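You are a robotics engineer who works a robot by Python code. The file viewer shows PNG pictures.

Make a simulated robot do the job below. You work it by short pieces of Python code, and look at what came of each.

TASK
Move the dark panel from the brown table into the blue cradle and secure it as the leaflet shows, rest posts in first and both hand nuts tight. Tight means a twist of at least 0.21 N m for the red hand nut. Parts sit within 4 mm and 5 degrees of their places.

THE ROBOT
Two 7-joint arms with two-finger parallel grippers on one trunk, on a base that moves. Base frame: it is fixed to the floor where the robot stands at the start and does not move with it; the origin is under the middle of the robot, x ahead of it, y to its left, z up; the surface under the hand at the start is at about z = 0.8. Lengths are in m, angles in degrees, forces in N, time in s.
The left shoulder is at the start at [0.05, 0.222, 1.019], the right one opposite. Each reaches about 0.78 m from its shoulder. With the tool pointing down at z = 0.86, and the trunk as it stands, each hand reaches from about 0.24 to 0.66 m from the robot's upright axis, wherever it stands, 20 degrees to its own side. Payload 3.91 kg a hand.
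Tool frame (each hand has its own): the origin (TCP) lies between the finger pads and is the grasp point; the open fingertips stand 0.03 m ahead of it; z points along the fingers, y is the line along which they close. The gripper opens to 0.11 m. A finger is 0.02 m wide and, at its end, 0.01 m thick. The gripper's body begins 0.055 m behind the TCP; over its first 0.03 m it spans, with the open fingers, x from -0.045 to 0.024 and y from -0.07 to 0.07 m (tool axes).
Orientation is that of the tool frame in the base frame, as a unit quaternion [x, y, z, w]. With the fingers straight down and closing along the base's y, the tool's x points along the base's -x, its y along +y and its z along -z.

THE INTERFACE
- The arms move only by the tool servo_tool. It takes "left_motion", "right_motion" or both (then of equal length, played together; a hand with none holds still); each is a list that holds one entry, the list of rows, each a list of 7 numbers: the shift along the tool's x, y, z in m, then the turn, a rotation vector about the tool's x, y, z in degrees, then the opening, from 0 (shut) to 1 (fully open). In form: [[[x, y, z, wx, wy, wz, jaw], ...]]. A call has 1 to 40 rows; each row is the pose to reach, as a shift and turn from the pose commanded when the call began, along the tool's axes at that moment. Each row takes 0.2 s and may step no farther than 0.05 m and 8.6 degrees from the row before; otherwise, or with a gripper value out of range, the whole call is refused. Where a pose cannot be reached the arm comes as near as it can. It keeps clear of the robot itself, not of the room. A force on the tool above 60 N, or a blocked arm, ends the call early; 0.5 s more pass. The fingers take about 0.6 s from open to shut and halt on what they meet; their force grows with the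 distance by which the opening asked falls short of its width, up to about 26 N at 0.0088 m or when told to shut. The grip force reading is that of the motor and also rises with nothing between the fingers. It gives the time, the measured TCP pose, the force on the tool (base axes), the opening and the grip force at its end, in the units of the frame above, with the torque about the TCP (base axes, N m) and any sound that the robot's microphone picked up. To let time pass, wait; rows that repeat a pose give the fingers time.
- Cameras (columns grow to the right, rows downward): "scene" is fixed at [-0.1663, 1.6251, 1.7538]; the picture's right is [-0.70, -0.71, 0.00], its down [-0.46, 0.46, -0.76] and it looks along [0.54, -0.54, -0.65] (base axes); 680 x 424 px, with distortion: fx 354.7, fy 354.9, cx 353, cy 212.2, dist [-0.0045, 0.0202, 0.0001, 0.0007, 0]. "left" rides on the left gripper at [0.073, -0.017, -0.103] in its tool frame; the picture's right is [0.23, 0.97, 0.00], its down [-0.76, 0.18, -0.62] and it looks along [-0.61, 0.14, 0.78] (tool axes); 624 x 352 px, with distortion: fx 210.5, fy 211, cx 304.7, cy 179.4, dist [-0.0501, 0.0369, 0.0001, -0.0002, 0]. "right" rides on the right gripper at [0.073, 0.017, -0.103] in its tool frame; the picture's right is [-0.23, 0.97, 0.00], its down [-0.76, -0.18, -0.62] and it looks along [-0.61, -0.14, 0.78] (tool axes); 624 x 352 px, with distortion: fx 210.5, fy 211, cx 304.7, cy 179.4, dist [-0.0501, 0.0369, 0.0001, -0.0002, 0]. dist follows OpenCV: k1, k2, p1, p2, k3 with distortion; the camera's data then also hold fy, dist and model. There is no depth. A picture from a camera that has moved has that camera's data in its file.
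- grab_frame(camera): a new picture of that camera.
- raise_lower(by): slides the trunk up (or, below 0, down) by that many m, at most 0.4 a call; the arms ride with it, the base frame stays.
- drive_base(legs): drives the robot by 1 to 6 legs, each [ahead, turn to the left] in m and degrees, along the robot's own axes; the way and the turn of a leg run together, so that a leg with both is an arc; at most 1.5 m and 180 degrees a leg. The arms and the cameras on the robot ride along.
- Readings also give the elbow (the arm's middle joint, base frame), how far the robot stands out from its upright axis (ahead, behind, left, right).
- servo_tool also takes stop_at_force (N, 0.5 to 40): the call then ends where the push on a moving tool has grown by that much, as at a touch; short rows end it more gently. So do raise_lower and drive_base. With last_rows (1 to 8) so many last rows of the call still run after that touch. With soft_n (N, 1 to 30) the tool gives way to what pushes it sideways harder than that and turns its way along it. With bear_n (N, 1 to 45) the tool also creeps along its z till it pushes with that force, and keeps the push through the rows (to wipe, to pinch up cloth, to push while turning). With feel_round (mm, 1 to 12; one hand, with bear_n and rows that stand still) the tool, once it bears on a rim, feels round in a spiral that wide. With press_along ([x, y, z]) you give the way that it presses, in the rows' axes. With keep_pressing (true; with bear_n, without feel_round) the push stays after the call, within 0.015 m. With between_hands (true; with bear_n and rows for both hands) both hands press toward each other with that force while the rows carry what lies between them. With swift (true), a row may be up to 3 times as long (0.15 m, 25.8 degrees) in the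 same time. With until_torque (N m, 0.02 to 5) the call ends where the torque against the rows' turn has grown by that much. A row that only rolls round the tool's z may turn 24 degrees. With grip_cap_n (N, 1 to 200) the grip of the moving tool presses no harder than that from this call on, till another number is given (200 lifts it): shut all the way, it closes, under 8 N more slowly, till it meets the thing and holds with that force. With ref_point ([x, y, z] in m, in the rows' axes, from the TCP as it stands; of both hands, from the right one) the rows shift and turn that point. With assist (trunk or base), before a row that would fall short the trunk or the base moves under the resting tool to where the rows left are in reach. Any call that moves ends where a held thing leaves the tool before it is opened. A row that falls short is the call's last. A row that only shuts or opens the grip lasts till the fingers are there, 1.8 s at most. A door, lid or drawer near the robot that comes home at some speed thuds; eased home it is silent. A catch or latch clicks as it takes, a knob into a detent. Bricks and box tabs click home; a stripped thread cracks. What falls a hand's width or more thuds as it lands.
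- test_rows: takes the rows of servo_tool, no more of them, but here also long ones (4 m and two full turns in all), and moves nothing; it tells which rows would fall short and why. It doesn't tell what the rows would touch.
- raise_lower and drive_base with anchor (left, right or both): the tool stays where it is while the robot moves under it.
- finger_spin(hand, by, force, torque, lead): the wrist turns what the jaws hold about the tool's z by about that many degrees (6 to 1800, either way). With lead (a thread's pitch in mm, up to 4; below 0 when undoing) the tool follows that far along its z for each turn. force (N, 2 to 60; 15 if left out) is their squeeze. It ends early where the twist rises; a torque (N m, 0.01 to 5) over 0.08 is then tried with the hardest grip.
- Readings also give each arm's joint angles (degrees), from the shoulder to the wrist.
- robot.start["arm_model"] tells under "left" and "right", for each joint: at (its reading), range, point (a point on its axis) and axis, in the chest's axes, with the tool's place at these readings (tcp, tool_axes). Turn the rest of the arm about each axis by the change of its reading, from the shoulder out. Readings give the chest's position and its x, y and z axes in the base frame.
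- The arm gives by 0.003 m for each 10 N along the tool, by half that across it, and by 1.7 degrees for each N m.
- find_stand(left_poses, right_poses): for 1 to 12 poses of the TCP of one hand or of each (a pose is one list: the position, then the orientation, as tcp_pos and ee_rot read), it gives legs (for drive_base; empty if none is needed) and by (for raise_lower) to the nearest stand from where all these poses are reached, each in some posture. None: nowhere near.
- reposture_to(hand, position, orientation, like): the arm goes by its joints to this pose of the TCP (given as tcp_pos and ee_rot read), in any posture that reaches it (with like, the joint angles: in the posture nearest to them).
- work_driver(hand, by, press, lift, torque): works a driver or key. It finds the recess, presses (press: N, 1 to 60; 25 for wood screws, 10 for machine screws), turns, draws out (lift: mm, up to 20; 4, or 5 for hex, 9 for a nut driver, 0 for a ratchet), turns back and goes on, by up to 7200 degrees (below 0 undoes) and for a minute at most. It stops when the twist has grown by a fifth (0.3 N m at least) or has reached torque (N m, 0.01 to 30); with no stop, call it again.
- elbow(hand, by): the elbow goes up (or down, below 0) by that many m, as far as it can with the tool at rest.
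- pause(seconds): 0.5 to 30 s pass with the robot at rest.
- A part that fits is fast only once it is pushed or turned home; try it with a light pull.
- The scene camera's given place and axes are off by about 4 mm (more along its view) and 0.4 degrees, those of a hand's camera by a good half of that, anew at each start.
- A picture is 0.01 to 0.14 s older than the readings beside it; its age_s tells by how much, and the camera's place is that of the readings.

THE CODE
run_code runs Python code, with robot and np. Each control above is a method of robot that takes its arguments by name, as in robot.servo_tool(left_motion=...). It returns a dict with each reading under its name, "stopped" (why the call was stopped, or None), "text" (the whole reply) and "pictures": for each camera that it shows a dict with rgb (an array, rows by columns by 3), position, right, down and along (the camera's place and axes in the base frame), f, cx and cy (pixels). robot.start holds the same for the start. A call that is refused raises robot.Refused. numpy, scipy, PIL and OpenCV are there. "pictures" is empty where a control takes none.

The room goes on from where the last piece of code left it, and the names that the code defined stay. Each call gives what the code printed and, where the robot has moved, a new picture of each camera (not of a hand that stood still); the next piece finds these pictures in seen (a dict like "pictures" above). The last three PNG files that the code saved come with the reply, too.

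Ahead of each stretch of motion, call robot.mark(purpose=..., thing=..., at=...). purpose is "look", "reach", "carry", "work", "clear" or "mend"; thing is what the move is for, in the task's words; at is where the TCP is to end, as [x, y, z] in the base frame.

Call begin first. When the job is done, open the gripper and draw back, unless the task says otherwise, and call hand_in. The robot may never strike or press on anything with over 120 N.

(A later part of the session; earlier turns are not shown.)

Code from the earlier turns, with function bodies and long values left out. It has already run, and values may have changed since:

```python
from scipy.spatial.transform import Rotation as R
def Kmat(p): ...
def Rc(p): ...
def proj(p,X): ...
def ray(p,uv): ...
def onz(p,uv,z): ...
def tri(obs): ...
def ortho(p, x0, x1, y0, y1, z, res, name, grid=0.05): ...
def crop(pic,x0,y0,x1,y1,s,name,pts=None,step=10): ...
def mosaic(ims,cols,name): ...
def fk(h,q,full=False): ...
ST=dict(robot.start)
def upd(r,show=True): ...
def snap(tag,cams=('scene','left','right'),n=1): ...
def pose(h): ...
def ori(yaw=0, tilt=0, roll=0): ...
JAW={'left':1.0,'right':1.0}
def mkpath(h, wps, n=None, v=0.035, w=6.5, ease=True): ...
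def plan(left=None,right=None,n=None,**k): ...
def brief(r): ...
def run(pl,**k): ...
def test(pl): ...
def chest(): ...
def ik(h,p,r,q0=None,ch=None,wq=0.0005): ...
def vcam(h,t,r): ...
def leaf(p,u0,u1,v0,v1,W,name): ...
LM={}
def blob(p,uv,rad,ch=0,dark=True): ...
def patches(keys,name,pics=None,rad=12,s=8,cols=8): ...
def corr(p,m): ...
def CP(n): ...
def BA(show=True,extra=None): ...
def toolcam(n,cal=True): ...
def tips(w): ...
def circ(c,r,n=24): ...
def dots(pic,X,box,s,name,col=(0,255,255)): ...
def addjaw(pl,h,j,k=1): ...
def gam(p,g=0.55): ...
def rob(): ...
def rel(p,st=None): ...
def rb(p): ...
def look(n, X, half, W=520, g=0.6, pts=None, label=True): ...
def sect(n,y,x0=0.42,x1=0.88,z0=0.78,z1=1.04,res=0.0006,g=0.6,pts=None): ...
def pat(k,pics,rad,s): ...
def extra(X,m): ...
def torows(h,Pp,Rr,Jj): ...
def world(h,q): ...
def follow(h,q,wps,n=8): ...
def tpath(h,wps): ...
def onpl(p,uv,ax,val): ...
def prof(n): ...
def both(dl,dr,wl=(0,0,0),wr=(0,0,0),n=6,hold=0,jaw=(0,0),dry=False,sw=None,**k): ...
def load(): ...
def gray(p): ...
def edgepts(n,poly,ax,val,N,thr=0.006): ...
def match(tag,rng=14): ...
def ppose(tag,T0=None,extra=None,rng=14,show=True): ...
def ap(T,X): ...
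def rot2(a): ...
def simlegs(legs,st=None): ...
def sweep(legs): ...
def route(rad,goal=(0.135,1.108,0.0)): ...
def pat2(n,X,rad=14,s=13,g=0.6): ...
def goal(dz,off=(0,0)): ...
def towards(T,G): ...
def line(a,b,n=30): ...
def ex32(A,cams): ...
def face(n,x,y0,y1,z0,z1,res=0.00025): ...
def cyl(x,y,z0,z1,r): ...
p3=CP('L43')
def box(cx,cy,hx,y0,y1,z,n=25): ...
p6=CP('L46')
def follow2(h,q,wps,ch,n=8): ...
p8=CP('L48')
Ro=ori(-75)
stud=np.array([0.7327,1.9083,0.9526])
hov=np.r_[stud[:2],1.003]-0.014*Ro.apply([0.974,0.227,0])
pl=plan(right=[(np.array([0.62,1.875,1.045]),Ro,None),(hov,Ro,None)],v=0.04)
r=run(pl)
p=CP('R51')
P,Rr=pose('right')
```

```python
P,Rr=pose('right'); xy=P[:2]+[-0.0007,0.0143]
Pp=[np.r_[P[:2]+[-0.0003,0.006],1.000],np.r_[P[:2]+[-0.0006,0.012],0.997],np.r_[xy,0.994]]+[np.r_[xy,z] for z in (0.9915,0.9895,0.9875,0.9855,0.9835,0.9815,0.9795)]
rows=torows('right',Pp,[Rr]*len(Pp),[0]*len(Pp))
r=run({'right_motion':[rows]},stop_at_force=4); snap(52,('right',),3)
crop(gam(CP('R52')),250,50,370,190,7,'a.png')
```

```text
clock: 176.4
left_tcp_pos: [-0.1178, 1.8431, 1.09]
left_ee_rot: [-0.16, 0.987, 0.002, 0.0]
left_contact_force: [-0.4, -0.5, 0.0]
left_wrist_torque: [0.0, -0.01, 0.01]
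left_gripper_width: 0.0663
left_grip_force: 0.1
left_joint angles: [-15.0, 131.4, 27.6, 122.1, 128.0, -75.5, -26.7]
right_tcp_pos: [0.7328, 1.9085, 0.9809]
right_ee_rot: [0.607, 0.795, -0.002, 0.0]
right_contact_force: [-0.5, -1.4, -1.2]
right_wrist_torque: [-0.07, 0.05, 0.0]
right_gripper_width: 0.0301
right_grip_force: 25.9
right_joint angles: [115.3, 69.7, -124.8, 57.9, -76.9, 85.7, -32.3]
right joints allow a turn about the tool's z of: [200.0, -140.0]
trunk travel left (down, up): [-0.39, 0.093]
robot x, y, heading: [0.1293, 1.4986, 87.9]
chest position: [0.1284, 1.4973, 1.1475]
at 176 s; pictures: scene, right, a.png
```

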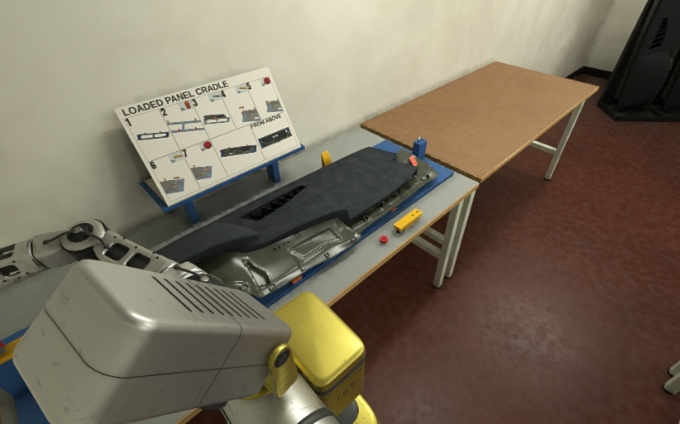

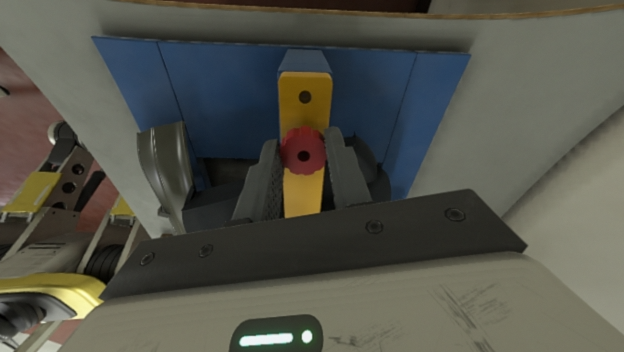

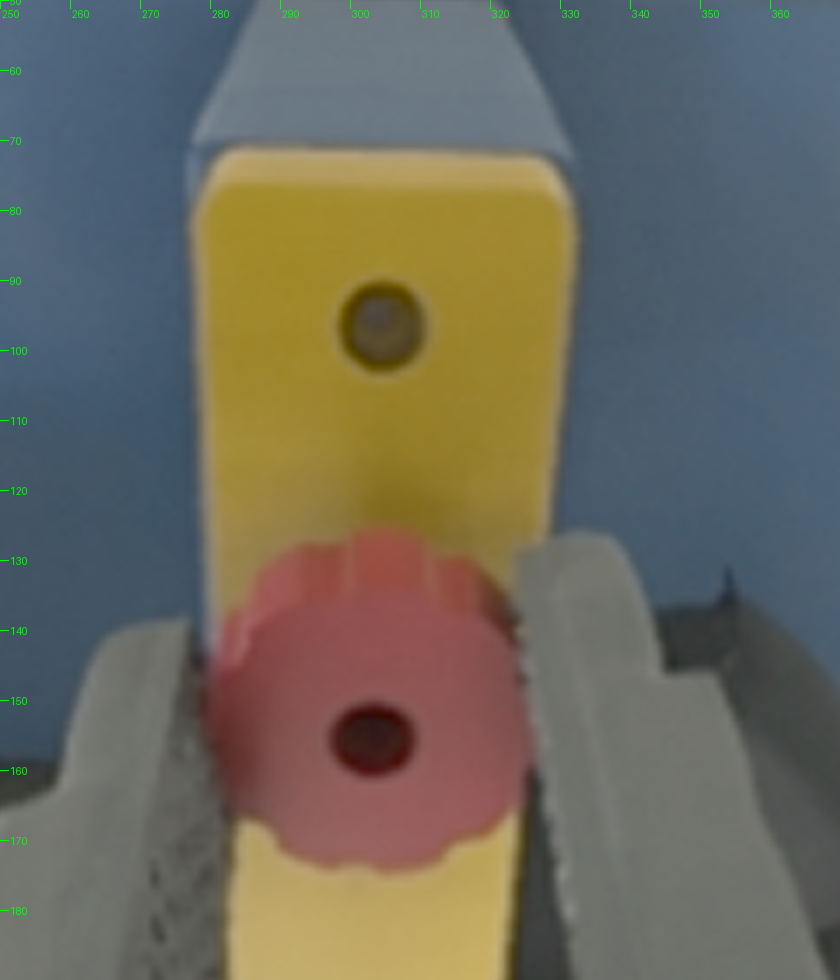

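```python
P,Rr=pose('right'); xy=P[:2]+[-0.0001,-0.0003]
Pp=[np.r_[xy,P[2]-d] for d in np.arange(1,8)*0.0015]
rows=torows('right',Pp,[Rr]*len(Pp),[0]*len(Pp))
r=run({'right_motion':[rows]},stop_at_force=4); snap(53,('right',),3)
crop(gam(CP('R53')),250,50,370,190,7,'a.png')
```

```text
clock: 178.2
left_tcp_pos: [-0.118, 1.843, 1.0899]
left_ee_rot: [-0.16, 0.987, 0.002, 0.0]
left_contact_force: [0.2, -0.2, -1.1]
left_wrist_torque: [0.01, 0.0, 0.03]
left_gripper_width: 0.0663
left_grip_force: 0.0
left_joint angles: [-15.0, 131.4, 27.6, 122.2, 127.9, -75.4, -26.7]
right_tcp_pos: [0.7321, 1.9075, 0.9744]
right_ee_rot: [0.607, 0.795, -0.003, 0.001]
right_contact_force: [-2.1, -1.6, -0.3]
right_wrist_torque: [-0.03, -0.02, -0.07]
right_gripper_width: 0.0301
right_grip_force: 26.2
right_joint angles: [111.9, 70.6, -120.3, 58.3, -78.8, 85.9, -31.8]
right joints allow a turn about the tool's z of: [200.0, -140.0]
trunk travel left (down, up): [-0.39, 0.092]
robot x, y, heading: [0.1293, 1.4986, 87.9]
chest position: [0.1283, 1.4973, 1.1479]
stopped in row 6 (right hand): the force on the tool changed by as much as was asked; the commanded pose now lies on the row's line, as far along as the tool got
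at 178 s; pictures: scene, right, a.png
```

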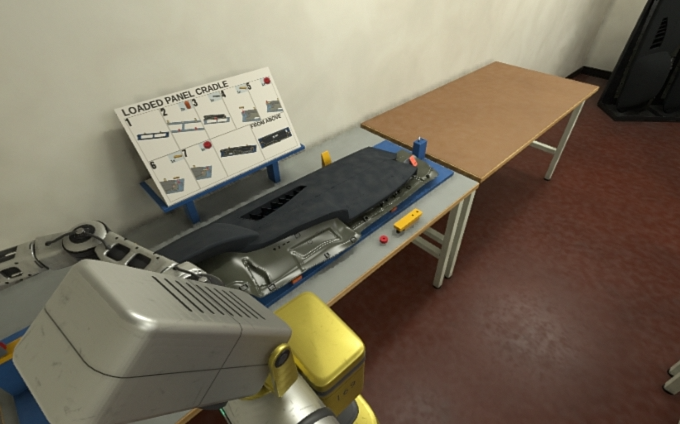

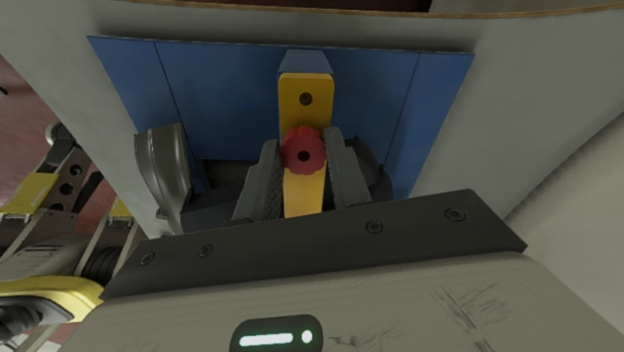

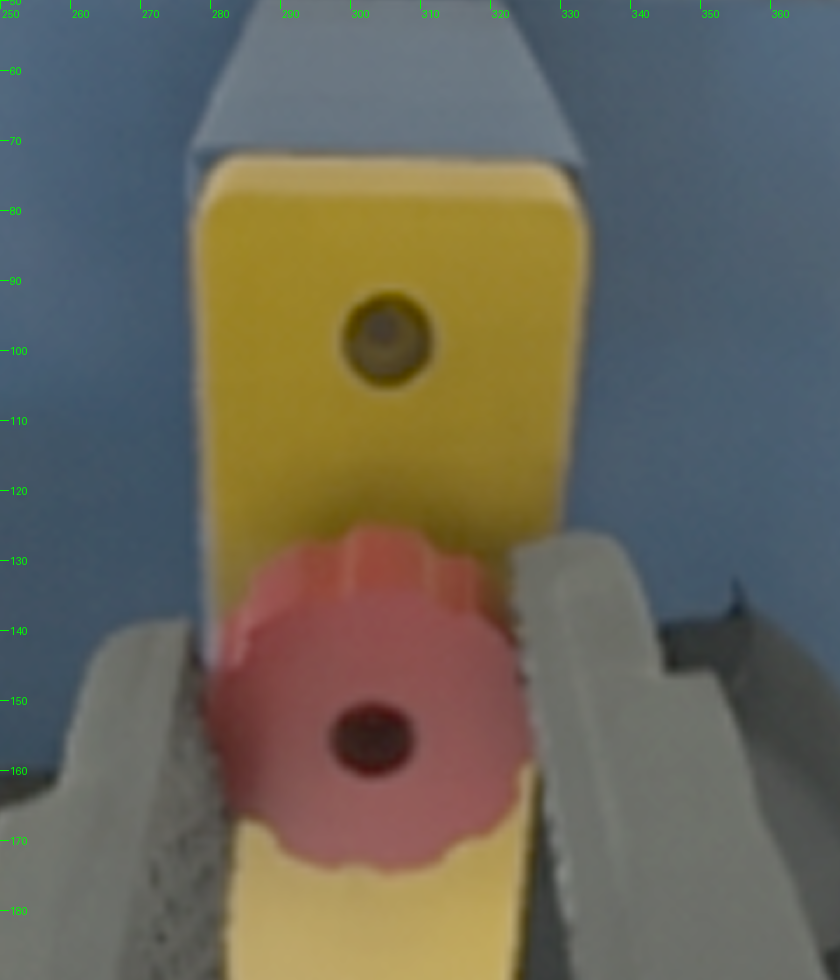

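```python
P,Rr=pose('right')
robot.mark(purpose='work',thing='red hand nut',at=[float(P[0]),float(P[1]),0.970])
r=robot.finger_spin(hand='right',by=720,force=15,torque=0.30,lead=1.25); upd(r,False); print(r['text'])
snap(54,('right',),3)
crop(gam(CP('R54')),230,60,380,210,6,'a.png')
```

```text
clock: 202.7
left_tcp_pos: [-0.1177, 1.8433, 1.09]
left_ee_rot: [-0.16, 0.987, 0.002, 0.0]
left_contact_force: [-0.2, -0.5, 0.6]
left_mean force: [0.02, -0.57, 0.11]
left_wrist_torque: [-0.02, -0.01, -0.03]
left_gripper_width: 0.0663
left_grip_force: 0.0
left_joint angles: [-15.1, 131.4, 27.5, 122.3, 127.8, -75.2, -26.7]
left_elbow: [-0.3054, 1.6306, 1.3447]
right_tcp_pos: [0.7319, 1.9066, 0.9719]
right_ee_rot: [0.792, -0.61, -0.004, -0.003]
right_contact_force: [-0.4, -0.1, 0.3]
right_mean force: [0.18, -0.36, -0.4]
right_wrist_torque: [-0.01, 0.0, -0.02]
right_gripper_width: 0.0471
right_grip_force: 0.0
right_joint angles: [72.8, 71.7, -61.2, 59.5, -100.7, 97.4, 148.9]
right_elbow: [0.6354, 1.6351, 1.1262]
trunk travel left (down, up): [-0.39, 0.092]
robot x, y, heading: [0.1293, 1.4986, 87.9]
stands out: [0.479, 0.293, 0.514, 0.649]
chest position: [0.1288, 1.4964, 1.1498]
chest axes: [[0.0351, 0.9994, 0.0], [-0.9994, 0.0351, 0.0], [0.0, 0.0, 1.0]]
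fingers rolled: 720.0
strokes: 5
at 203 s; pictures: scene, right, a.png
```

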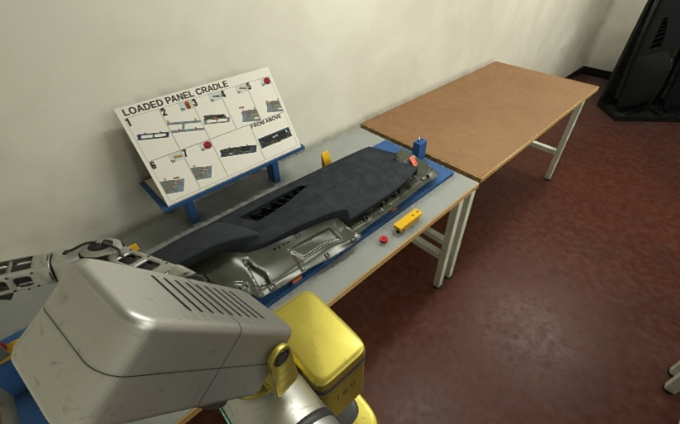

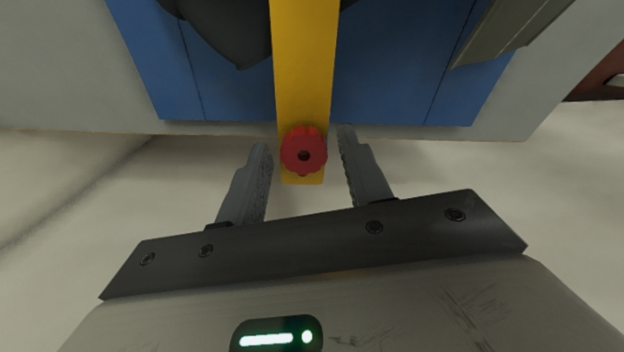

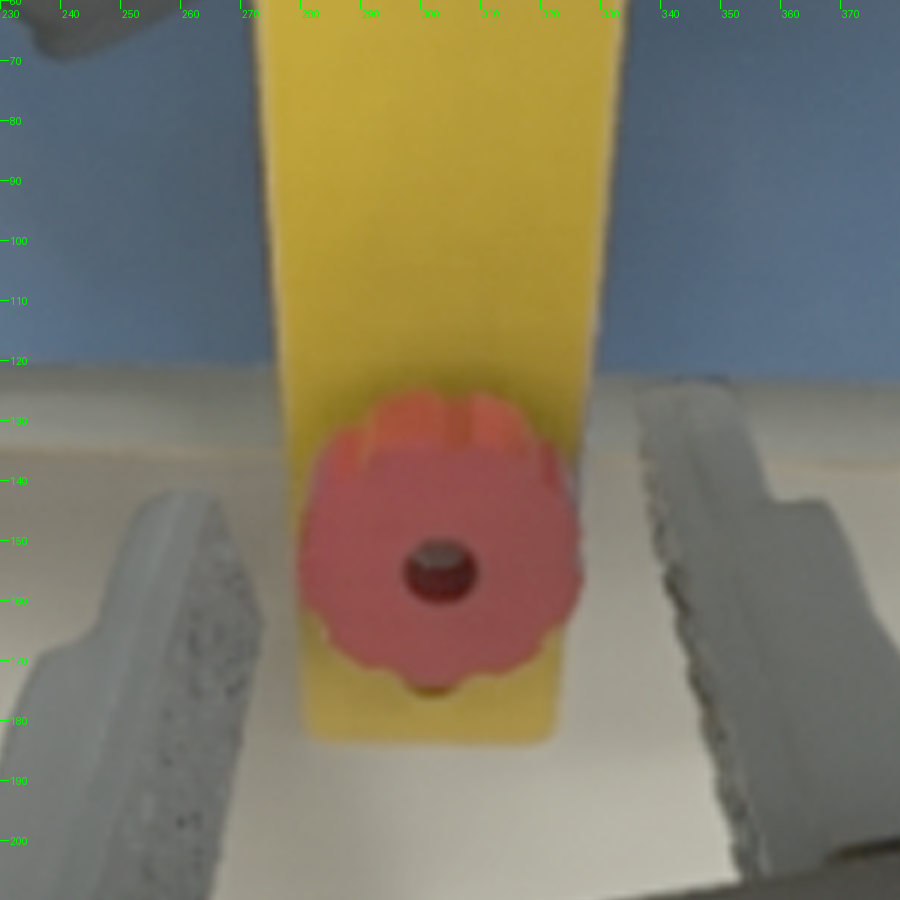

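```python
r=robot.elbow(hand='right',by=0.11); upd(r,False); print(ST['right_tcp_pos'],ST['right_elbow'],ST['right_joint angles'],r['stopped'])
if ST['right_elbow'][2]>1.18:
    r=robot.finger_spin(hand='right',by=720,force=15,torque=0.30,lead=1.25); upd(r,False); print(r['text'])
snap(55,('right',),3)
crop(gam(CP('R55')),230,60,380,210,6,'a.png')
```

```text
[0.7316, 1.9071, 0.9723] [0.6263, 1.6444, 1.2074] [125.5, 67.1, -144.5, 59.4, -67.3, 78.6, 146.9] None
clock: 234.6
left_tcp_pos: [-0.1177, 1.8433, 1.0899]
left_ee_rot: [-0.16, 0.987, 0.002, 0.0]
left_contact_force: [-0.1, -0.5, 1.0]
left_mean force: [0.3, -0.09, 0.72]
left_wrist_torque: [-0.03, 0.01, -0.03]
left_gripper_width: 0.0663
left_grip_force: 0.0
left_joint angles: [-15.0, 131.4, 27.5, 122.2, 127.9, -75.3, -26.7]
left_elbow: [-0.3054, 1.6306, 1.3447]
right_tcp_pos: [0.7323, 1.9071, 0.9687]
right_ee_rot: [0.791, -0.611, 0.0, -0.005]
right_contact_force: [-0.1, 0.7, 0.4]
right_mean force: [0.21, -0.47, 0.19]
right_wrist_torque: [0.0, 0.0, -0.01]
right_gripper_width: 0.0471
right_grip_force: 0.1
right_joint angles: [73.5, 72.1, -63.0, 60.2, -100.2, 96.6, 149.5]
right_elbow: [0.6337, 1.6378, 1.1243]
trunk travel left (down, up): [-0.39, 0.092]
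robot x, y, heading: [0.1293, 1.4986, 87.9]
stands out: [0.479, 0.293, 0.513, 0.648]
chest position: [0.1282, 1.496, 1.1481]
chest axes: [[0.0351, 0.9994, 0.0], [-0.9994, 0.0351, 0.0001], [0.0001, 0.0, 1.0]]
fingers rolled: 720.0
strokes: 5
at 235 s; pictures: scene, a.png
```

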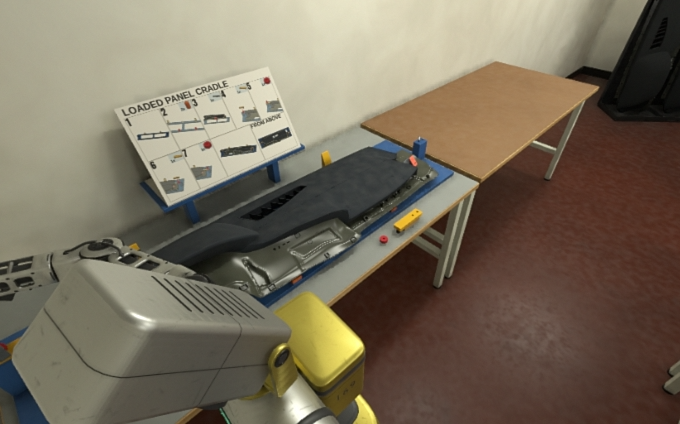

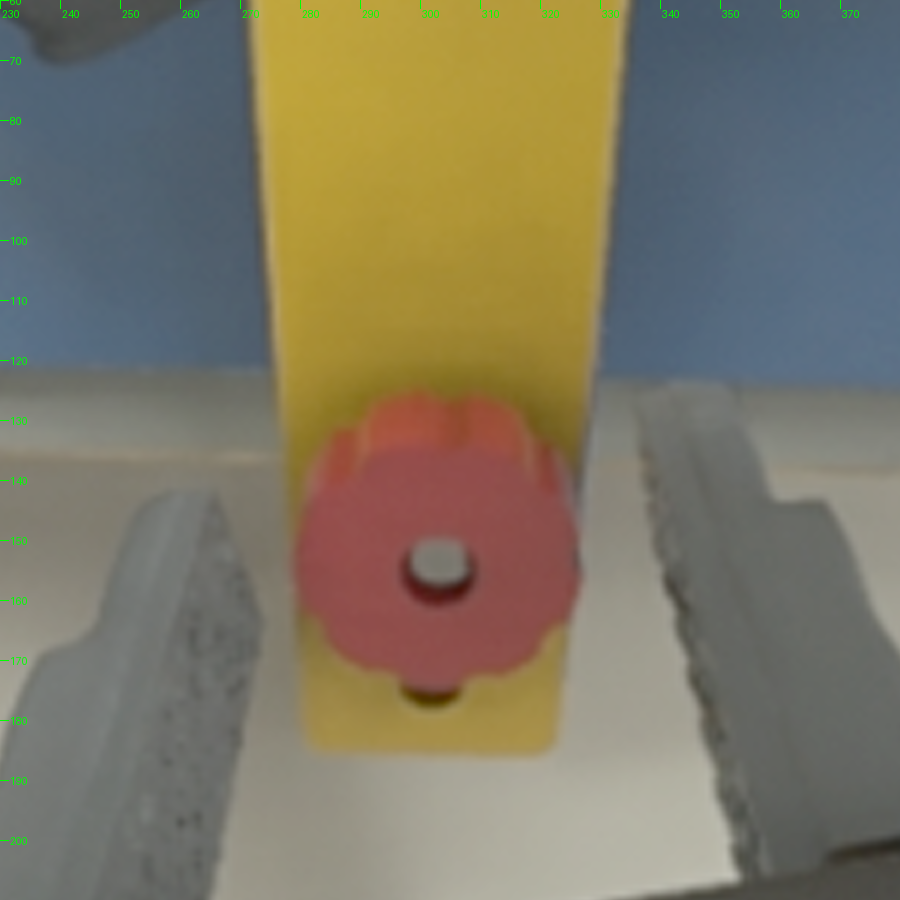

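```python
r=robot.finger_spin(hand='right',by=720,force=15,torque=0.30,lead=1.25); upd(r,False); print(r['text'])
snap(56,('right',),3)
crop(gam(CP('R56')),230,60,380,210,6,'a.png')
```

```text
clock: 246.2
left_tcp_pos: [-0.1177, 1.8433, 1.09]
left_ee_rot: [-0.16, 0.987, 0.002, 0.0]
left_contact_force: [-1.1, 0.1, -0.7]
left_mean force: [0.07, -0.11, -0.07]
left_wrist_torque: [-0.01, -0.01, 0.04]
left_gripper_width: 0.0663
left_grip_force: 0.1
left_joint angles: [-15.0, 131.4, 27.5, 122.2, 127.9, -75.3, -26.7]
left_elbow: [-0.3054, 1.6306, 1.3447]
right_tcp_pos: [0.7324, 1.9079, 0.9687]
right_ee_rot: [0.752, 0.659, 0.005, -0.004]
right_contact_force: [0.3, -0.5, -0.2]
right_mean force: [0.29, 0.0, 0.39]
right_wrist_torque: [0.03, 0.0, 0.03]
right_gripper_width: 0.0471
right_grip_force: 0.1
right_joint angles: [73.4, 72.0, -62.7, 59.9, -100.1, 96.5, -8.5]
right_elbow: [0.632, 1.6364, 1.1235]
trunk travel left (down, up): [-0.391, 0.092]
robot x, y, heading: [0.1293, 1.4986, 87.9]
stands out: [0.53, 0.293, 0.514, 0.646]
chest position: [0.1281, 1.4959, 1.1482]
chest axes: [[0.0351, 0.9994, 0.0], [-0.9994, 0.0351, 0.0], [0.0, 0.0, 1.0]]
fingers rolled: 17.0
strokes: 2
stopped: the twist at the wrist rose to the torque asked for
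at 246 s; pictures: scene, right, a.png
```

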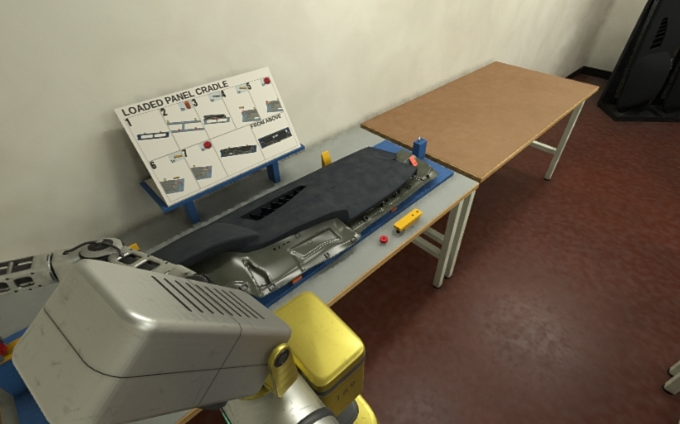

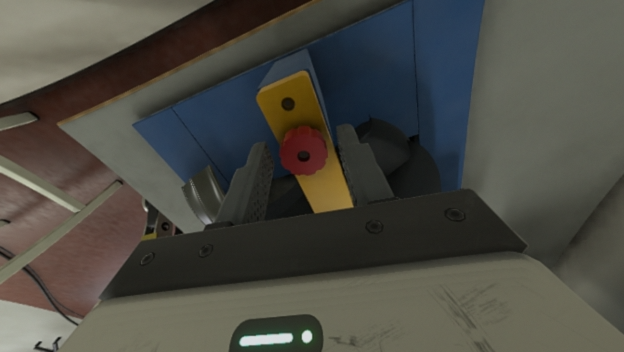

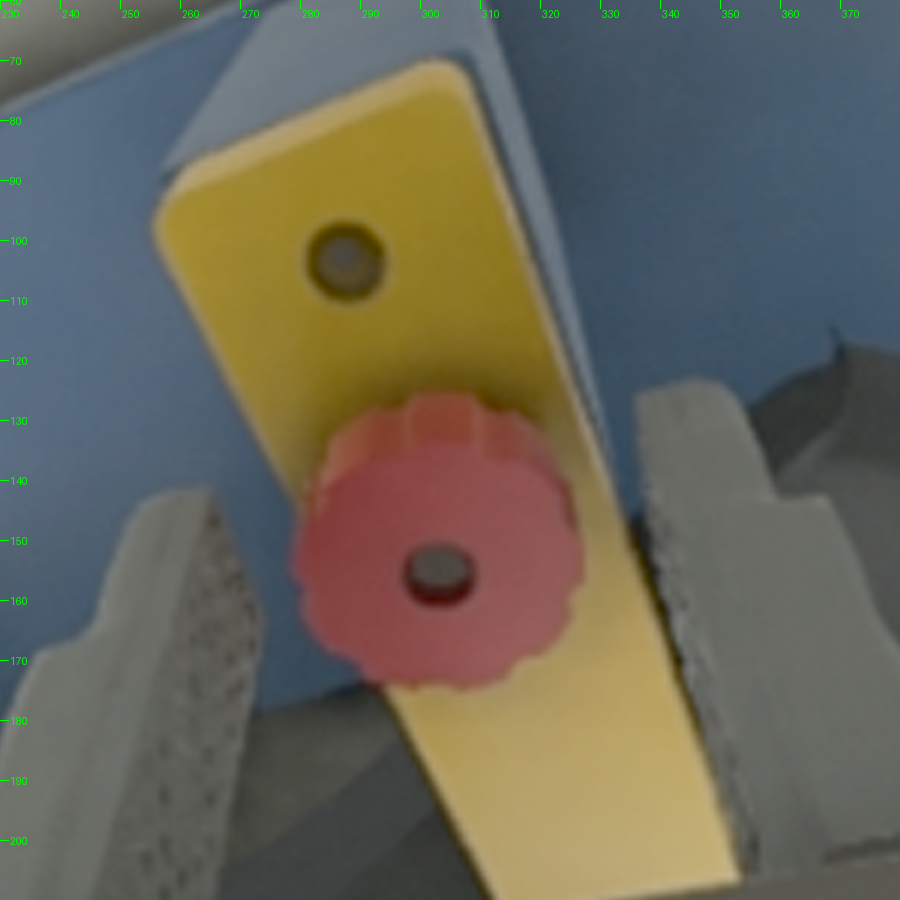

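```python
c,hd=rob(); print(hd, robot.start.get('stands out'))
P,Rr=pose('right')
q=follow('right',np.array(ST['right_joint angles']),[(P+[0,0,0.06],Rr),(rel([0.36,-0.32,1.08]),ori(-90))])
for y0 in (0.30,0.36,0.42):
    e=simlegs([[-(1.4986-y0),0]])[-1]; print(e)
    ch=(np.array([e[0],e[1],c[2]]),R.from_euler('z',e[2],degrees=True).as_matrix())
    follow2('right',q,[(np.array([0.43,0.725,0.84]),ori(-90)),(np.array([0.43,0.70,0.98]),ori(-90)),(np.array([0.692,0.357,0.98]),ori(-90)),(np.array([0.692,0.357,0.927]),ori(-90)),(np.array([0.437,0.858,0.98]),ori(-90)),(np.array([0.437,0.858,0.816]),ori(-130))],ch)
p=CP('R50'); crop(gam(p),160,60,400,240,4,'a.png')
print(onz(p,[(314,105),(207,97)],0.08), onz(p,[(345,128),(380,5)],0.78))
```

```text
87.98853753312807 [0.473, 0.293, 0.443, 0.341]
   -> [  82.3   70.   -61.3   57.2 -104.2  105.7  -10. ] 0.0 0.0 elbow [0.63 1.65 1.14]
   -> [ 83.5  70.  -57.4 115.3 -80.1 114.9  44.9] 0.0 0.0 elbow [0.63 1.65 1.15]
[ 0.0854  0.3008 87.9   ]
   -> [  59.9   61.3  -72.7   97.  -105.1   82.4   32.4] 0.0 0.0 elbow [0.57 0.47 1.07]
   -> [ 72.9  67.5 -65.  107.7 -93.5 100.7  36.4] 0.0 0.0 elbow [0.58 0.46 1.12]
   -> [ 76.7 138.4 -84.7 106.2 -81.4  83.8 -34.3] 0.0 0.0 elbow [0.51 0.13 1.2 ]
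   -> [ 79.1 136.7 -94.8 106.  -85.6  76.  -33.6] 0.0 0.0 elbow [0.52 0.14 1.18]
   -> [ 88.5  40.1 -81.9  58.1 -94.8  95.4  15.6] 0.0 0.0 elbow [0.49 0.58 1.14]
   -> [ 72.1  35.3 -83.8  48.9 -98.3  77.3  51.6] 0.0 0.0 elbow [0.47 0.58 1.07]
[ 0.0876  0.3608 87.9   ]
   -> [  56.8   70.9  -74.3  111.4 -105.7   79.2   38.4] 0.0 0.0 elbow [0.59 0.49 1.09]
   -> [ 70.5  77.7 -64.  121.6 -89.8  98.1  40.8] 0.0 0.0 elbow [0.6  0.47 1.13]
   -> [ 82.2 147.  -86.7 106.2 -84.   87.2 -42.9] 0.0 0.0 elbow [0.48 0.16 1.18]
   -> [ 85.7 146.  -96.4 106.  -89.   80.6 -42.4] 0.0 0.0 elbow [0.49 0.16 1.16]
   -> [ 90.1  52.7 -86.   80.5 -90.6  94.   25.6] 0.0 0.0 elbow [0.54 0.59 1.15]
   -> [ 73.2  48.8 -90.6  73.4 -97.   74.2  63.6] 0.0 0.0 elbow [0.53 0.6  1.09]
[ 0.0898  0.4207 87.9   ]
   -> [  54.2   80.3  -77.2  124.  -107.8   74.8   43.3] 0.0 0.0 elbow [0.61 0.51 1.11]
   -> [ 68.9  88.9 -63.5 134.1 -86.5  94.1  43.1] 0.0 0.0 elbow [0.61 0.48 1.15]
   -> [ 109.8  147.   -80.7   98.7 -104.1  115.   -54.5] 0.0161 3.1 elbow [0.48 0.23 1.07]
   -> [ 119.   147.   -87.8   95.5 -113.1  115.   -58.1] 0.0228 5.4 elbow [0.48 0.25 1.03]
   -> [  59.6   55.7  -44.2   97.9 -104.7  111.3   30.5] 0.0 0.0 elbow [0.56 0.62 1.07]
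   -> [  40.6   52.3  -46.9   91.3 -117.6   91.    65.6] 0.0 0.0 elbow [0.55 0.59 1.01]
[[ 0.3457  1.5205  0.08  ]
 [-0.2102  1.5145  0.08  ]] [[0.3635 1.7193 0.78  ]
 [0.3749 1.9179 0.78  ]]
at 246 s; pictures: a.png
```

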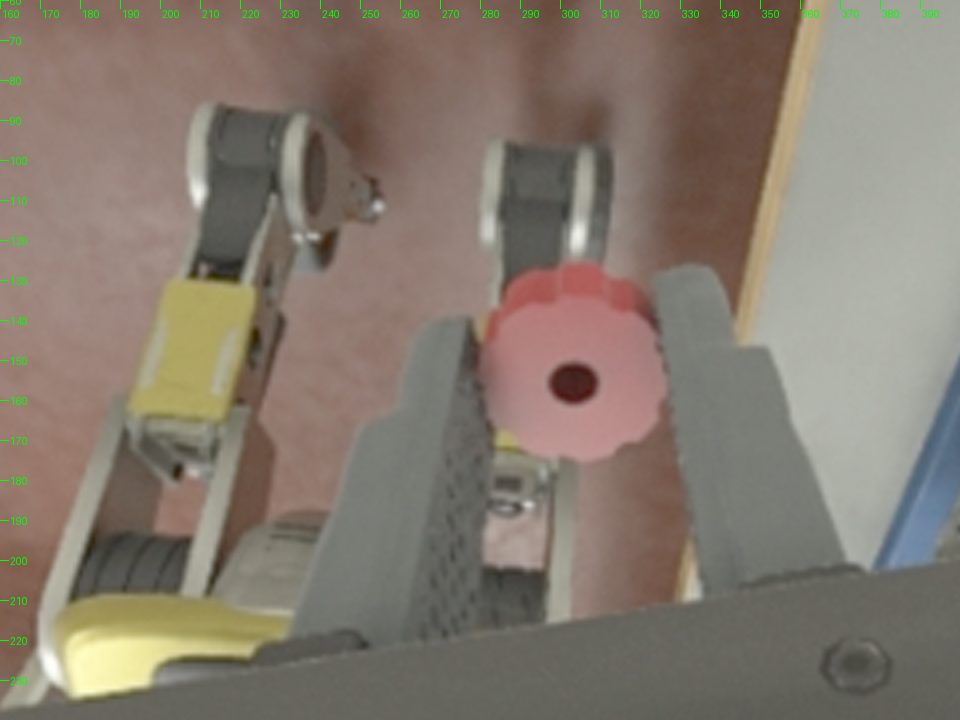

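```python
c,hd=rob(); P,Rr=pose('right'); JAW['right']=0.43
T=rel([0.396,-0.126,1.02])
robot.mark(purpose='clear',thing='red hand nut',at=[float(v) for v in T])
pl=plan(right=[(P+[0,0,0.035],Rr,0.46),(np.array([0.66,1.905,1.03]),ori(-90),0.58),(T,ori(hd-145),0.58)],v=0.04)
print(np.array(pl['right_motion'][0])[:5].round(4)); test(pl)
r=run(pl); print(ST['right_elbow'],ST['stands out']); snap(57)
for legs in ([[-0.93,3],[-0.11,-36]],): print(simlegs(legs)[[60,-1]])
```

```text
[[  0.0002   0.      -0.0159   0.       0.       0.       0.4415]
 [  0.0003  -0.0011  -0.0388   0.0074  -0.0668  -0.6905   0.471 ]
 [ -0.0053  -0.0345  -0.0558   0.0476  -0.4288  -4.4313   0.5305]
 [ -0.0127  -0.0775  -0.0615   0.0846  -0.7295  -8.0831   0.58  ]
 [ -0.019   -0.1138  -0.0616   0.1051  -0.7275 -11.2957   0.58  ]]
every row is in reach
clock: 249.6
left_tcp_pos: [-0.1177, 1.8432, 1.0899]
left_ee_rot: [-0.16, 0.987, 0.002, -0.001]
left_contact_force: [0.0, -0.2, 0.3]
left_wrist_torque: [0.0, 0.02, -0.02]
left_gripper_width: 0.0663
left_grip_force: 0.1
left_joint angles: [-14.9, 131.5, 27.4, 122.2, 128.0, -75.2, -26.8]
right_tcp_pos: [0.2685, 1.8866, 1.0206]
right_ee_rot: [0.477, 0.879, 0.002, 0.0]
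right_contact_force: [0.2, -0.2, 0.6]
right_wrist_torque: [-0.02, -0.03, 0.0]
right_gripper_width: 0.0633
right_grip_force: 0.1
right_joint angles: [88.8, 37.8, -76.4, 111.4, -86.4, 102.3, 38.9]
right joints allow a turn about the tool's z of: [130.0, -210.0]
trunk travel left (down, up): [-0.391, 0.092]
robot x, y, heading: [0.1293, 1.4986, 87.9]
chest position: [0.1281, 1.4959, 1.1482]
[0.5291, 1.7808, 1.1476] [0.49, 0.293, 0.513, 0.453]
[[ 0.1196  0.5688 90.9   ]
 [ 0.0877  0.4653 54.9   ]]
at 250 s; pictures: scene, right
```

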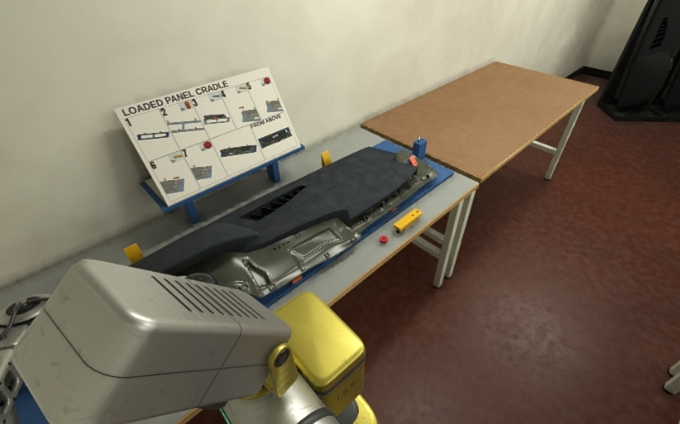

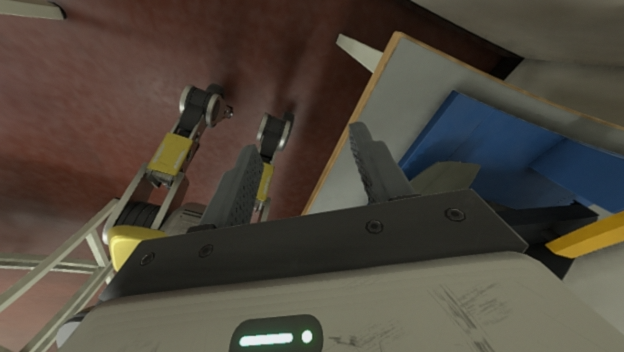

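```python
robot.mark(purpose='reach',thing='right clamp',at=[0.43,0.722,0.841])
r=robot.drive_base(legs=[[-0.93,2.5],[-0.11,-35.5]]); upd(r,False); brief(r); print(ST['stands out'])
snap(58)
p=CP('R58'); print(proj(p,[LM['clRa'],LM['clRb'],[0.4366,0.8584,0.801]]))
```

```text
clock: 256.5
left_tcp_pos: [0.0733, 0.8697, 1.0894]
left_ee_rot: [0.134, 0.991, 0.002, -0.001]
left_contact_force: [0.5, 0.3, -0.5]
left_wrist_torque: [0.0, 0.0, -0.01]
left_gripper_width: 0.0663
left_grip_force: 0.2
left_joint angles: [-15.0, 131.6, 27.5, 122.1, 128.0, -75.3, -26.8]
right_tcp_pos: [0.4178, 0.6924, 1.0207]
right_ee_rot: [0.712, 0.702, 0.001, -0.001]
right_contact_force: [0.2, 0.0, -0.5]
right_wrist_torque: [0.0, 0.02, 0.01]
right_gripper_width: 0.0633
right_grip_force: 0.1
right_joint angles: [88.7, 37.8, -76.3, 111.4, -86.4, 102.3, 38.9]
trunk travel left (down, up): [-0.391, 0.092]
robot x, y, heading: [0.0865, 0.4436, 54.3]
chest position: [0.0836, 0.4441, 1.1472]
[0.49, 0.293, 0.513, 0.453]
[[ 311.1659   78.3323]
 [ 315.8016  100.5331]
 [ 279.1053 -128.0473]]
at 257 s; pictures: scene, right, left
```

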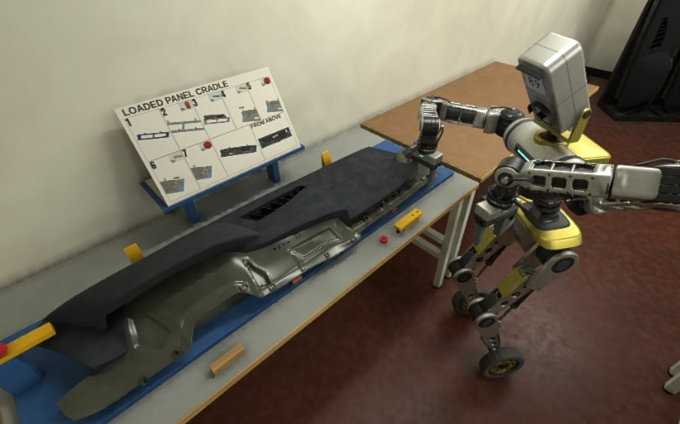

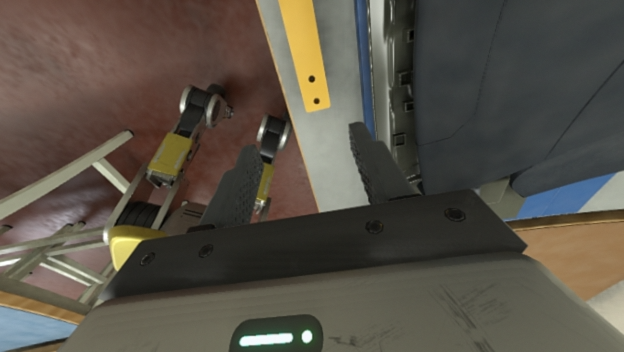

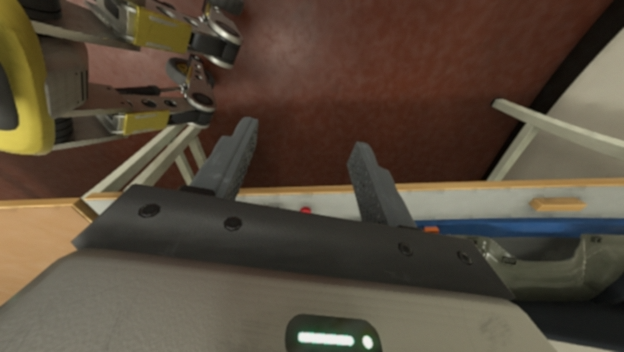

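```python
a=dots(gam(p),np.vstack([circ(LM['clRa'],0.0043),circ(LM['clRb'],0.0043)]),np.array([270,0,350,120]),7,'a.png')
print(onz(p,[(311.6,78.8),(316.3,101)],0.8239))
for z in (0.89,0.91,0.93): print(z,onz(p,[(416,10),(414,100)],z))
s=CP('S58')
X=np.array([[x,y,z] for (x,z) in ((0.535,0.89),(0.526,0.91),(0.517,0.93)) for y in np.arange(0.62,0.80,0.01)])
dots(gam(s),X,np.array([340,140,450,250]),8,'b.png')
print(tpath('right',[(np.array([0.43,0.722,0.841]),ori(-90),.58),(np.array([0.43,0.70,0.99]),ori(-90),0),(np.array([0.60,0.40,0.99]),ori(-90),0),(np.array([0.692,0.353,0.98]),ori(-90),0),(np.array([0.692,0.353,0.93]),ori(-90),0),(np.array([0.692,0.353,0.99]),ori(-90),0),(np.array([0.437,0.858,0.99]),ori(-90),0),(np.array([0.437,0.858,0.816]),ori(-130),0)]))
```

```text
[[0.4301 0.6954 0.8239]
 [0.4303 0.6653 0.8239]]
0.89 [[0.532  0.7433 0.89  ]
 [0.5368 0.6631 0.89  ]]
0.91 [[0.5237 0.7449 0.91  ]
 [0.5281 0.6716 0.91  ]]
0.93 [[0.5154 0.7466 0.93  ]
 [0.5194 0.6801 0.93  ]]
every row is in reach
at 257 s; pictures: scene, a.png, b.png
```

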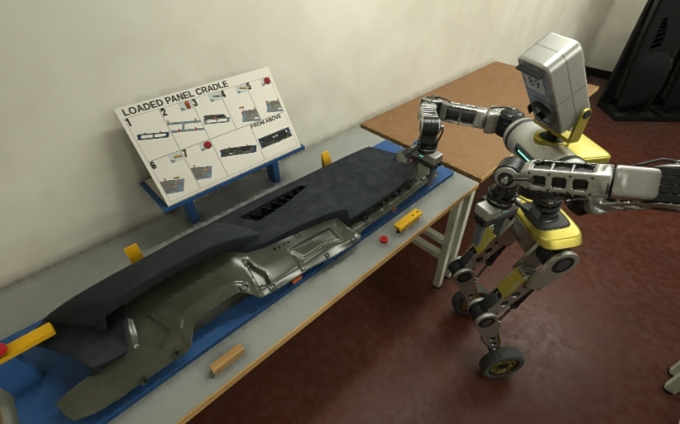

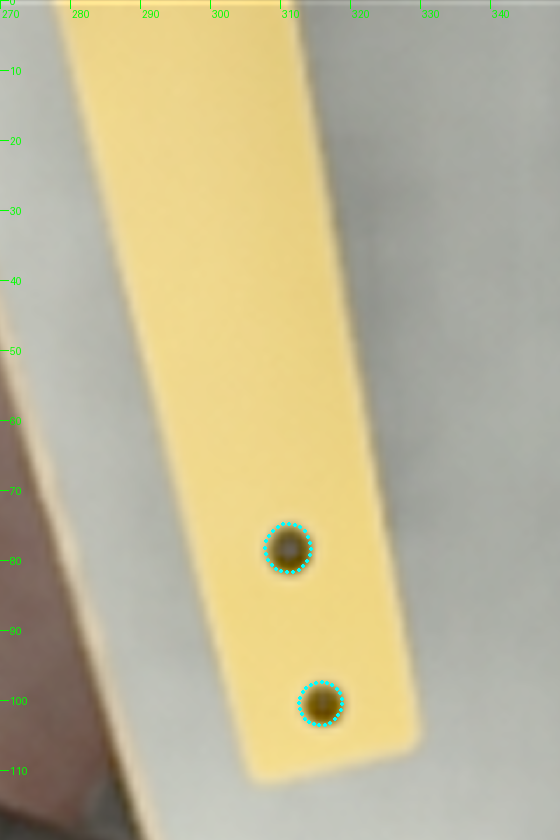

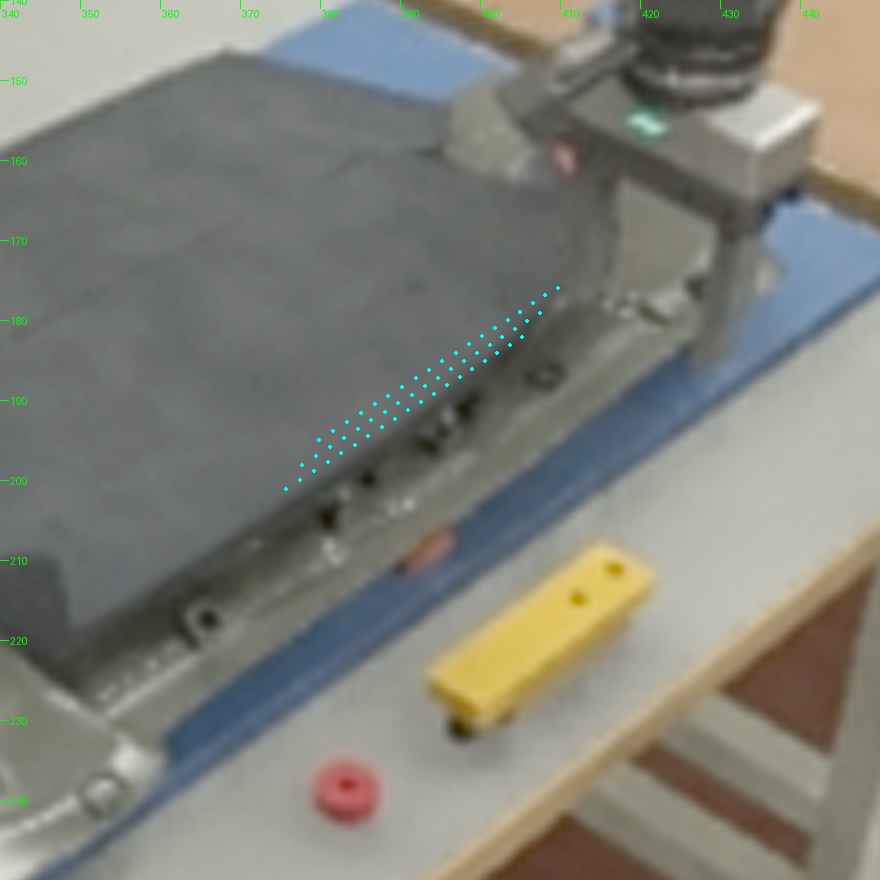

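```python
print(onz(p,[(277,0),(304.5,108),(312.5,0),(329.5,102)],0.8239))
G=np.array([0.4298,0.7235,0.8415])
pl=plan(right=[(G+[0,0,0.07],ori(-90),0.58),(G,ori(-90),0.58)])
r=run(pl); snap(59,('right',),2)
crop(gam(CP('R59')),220,60,400,240,5,'a.png')
```

```text
[[0.4105 0.7827 0.8239]
 [0.4118 0.6595 0.8239]
 [0.4483 0.7736 0.8239]
 [0.4481 0.6596 0.8239]]
clock: 258.6
left_tcp_pos: [0.0733, 0.8696, 1.0894]
left_ee_rot: [0.134, 0.991, 0.002, 0.0]
left_contact_force: [-0.1, -0.6, -0.2]
left_wrist_torque: [0.0, 0.0, 0.0]
left_gripper_width: 0.0663
left_grip_force: 0.1
left_joint angles: [-15.0, 131.6, 27.5, 122.1, 128.0, -75.2, -26.8]
right_tcp_pos: [0.4296, 0.7234, 0.8403]
right_ee_rot: [0.706, 0.709, 0.0, 0.0]
right_contact_force: [0.2, 0.1, -0.1]
right_wrist_torque: [0.04, -0.03, -0.04]
right_gripper_width: 0.0633
right_grip_force: 0.1
right_joint angles: [71.1, 33.7, -87.9, 99.3, -106.9, 84.3, 30.2]
right joints allow a turn about the tool's z of: [160.0, -200.0]
trunk travel left (down, up): [-0.391, 0.092]
robot x, y, heading: [0.0864, 0.4435, 54.2]
chest position: [0.0834, 0.4439, 1.1472]
at 259 s; pictures: scene, right, a.png
```

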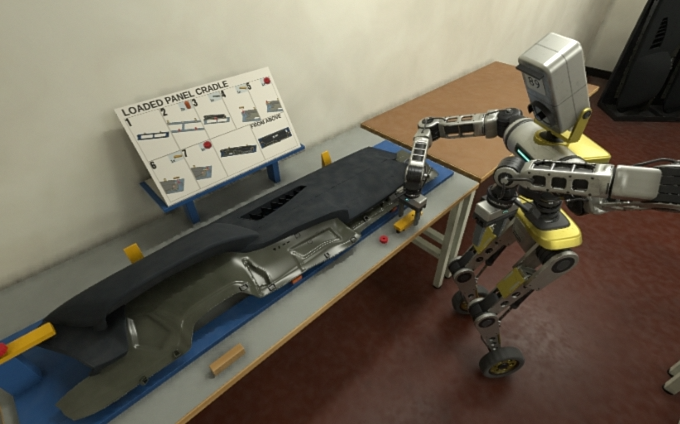

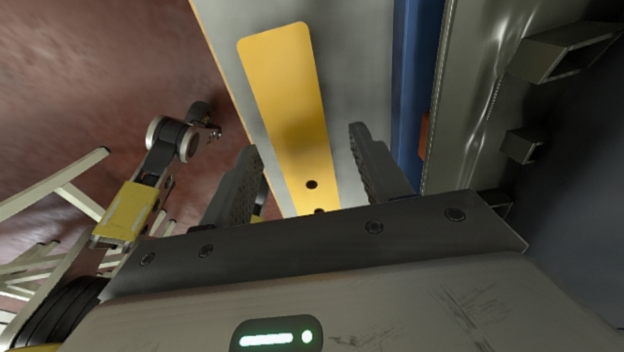

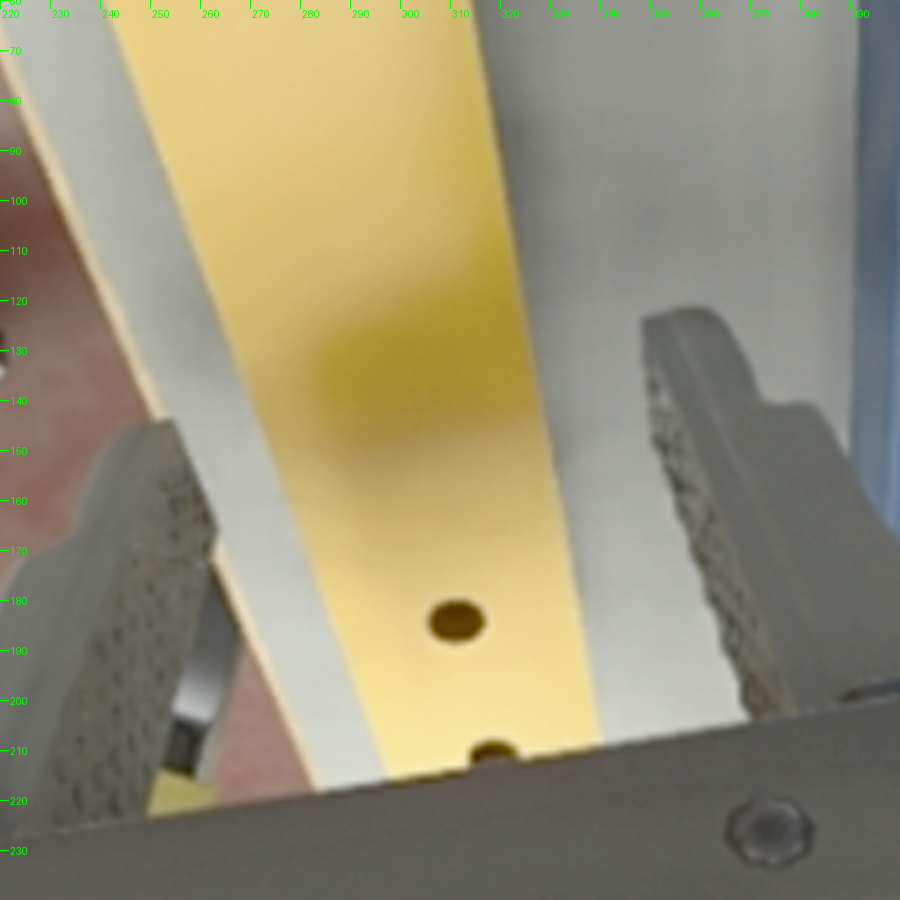

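```python
r=run({'right_motion':[[[0,0,-0.0015,0,0,0,0.45],[0,0,-0.0015,0,0,0,0],[0,0,-0.0015,0,0,0,0]]]})
snap(60,('right',),2)
hov=np.array([0.640,0.352,0.985])
tc=toolcam('R60')
print(proj(tc,ori(-90).inv().apply(np.array([LM['stR'],LM['stR']-[0,0,.034],LM['dwR']])-hov)))
if 0.033<ST['right_gripper_width']<0.037:
    P,Rr=pose('right')
    robot.mark(purpose='carry',thing='right clamp',at=[0.6924,0.3555,0.93])
    pl=plan(right=[(P+[0,0,0.05],None,0),(np.array([0.445,0.66,0.98]),None,0),(np.array([0.53,0.45,1.01]),None,0),(hov,ori(-89.7),0)])
    print(np.array(pl['right_motion'][0])[:6].round(3)); test(pl)
    r=run(pl); snap(61,('right','scene'),3)
    p=CP('R61')
    dots(gam(p),np.vstack([circ(LM['stR'],0.0033),circ(LM['dwR'],0.002,10)]),np.array([280,80,430,230]),6,'a.png')
```

```text
clock: 259.4
left_tcp_pos: [0.0734, 0.8696, 1.0894]
left_ee_rot: [0.134, 0.991, 0.002, 0.0]
left_contact_force: [0.5, -0.4, -0.2]
left_mean force: [0.21, -0.4, 0.12]
left_wrist_torque: [-0.01, 0.03, 0.0]
left_gripper_width: 0.0663
left_grip_force: 0.0
left_joint angles: [-15.0, 131.6, 27.5, 122.1, 128.0, -75.3, -26.8]
right_tcp_pos: [0.4306, 0.7226, 0.8427]
right_ee_rot: [0.706, 0.709, -0.001, 0.001]
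right_contact_force: [0.3, 0.6, 0.2]
right_mean force: [-0.02, -0.39, -0.33]
right_wrist_torque: [0.01, 0.0, 0.03]
right_gripper_width: 0.0353
right_grip_force: 26.2
right_joint angles: [71.3, 33.8, -87.8, 99.5, -106.7, 84.5, 30.2]
right joints allow a turn about the tool's z of: [160.0, -200.0]
trunk travel left (down, up): [-0.391, 0.092]
robot x, y, heading: [0.0864, 0.4435, 54.2]
chest position: [0.0835, 0.444, 1.1471]
[[371.0673 143.1791]
 [362.2051 126.0844]
 [367.4783 160.1583]]
[[-0.    -0.    -0.012  0.     0.     0.     0.   ]
 [-0.    -0.    -0.037  0.     0.     0.     0.   ]
 [-0.004  0.001 -0.069  0.     0.     0.     0.   ]
 [-0.021  0.004 -0.101  0.     0.     0.     0.   ]
 [-0.046  0.01  -0.127  0.     0.     0.     0.   ]
 [-0.071  0.016 -0.14   0.     0.     0.     0.   ]]
every row is in reach
clock: 263.6
left_tcp_pos: [0.0732, 0.8697, 1.0891]
left_ee_rot: [0.134, 0.991, 0.002, 0.0]
left_contact_force: [-0.2, 0.3, 0.3]
left_wrist_torque: [0.02, -0.01, 0.0]
left_gripper_width: 0.0663
left_grip_force: 0.0
left_joint angles: [-14.8, 131.6, 27.6, 121.9, 128.3, -75.6, -26.9]
right_tcp_pos: [0.6376, 0.3515, 0.9838]
right_ee_rot: [0.705, 0.709, -0.001, 0.001]
right_contact_force: [-0.1, 0.0, -0.1]
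right_wrist_torque: [0.01, -0.01, -0.01]
right_gripper_width: 0.0353
right_grip_force: 25.8
right_joint angles: [80.9, 112.0, -78.3, 116.1, -85.6, 91.5, -31.5]
right joints allow a turn about the tool's z of: [200.0, -140.0]
trunk travel left (down, up): [-0.391, 0.092]
robot x, y, heading: [0.0864, 0.4435, 54.2]
chest position: [0.0835, 0.4445, 1.1468]
at 264 s; pictures: scene, right, a.png
```

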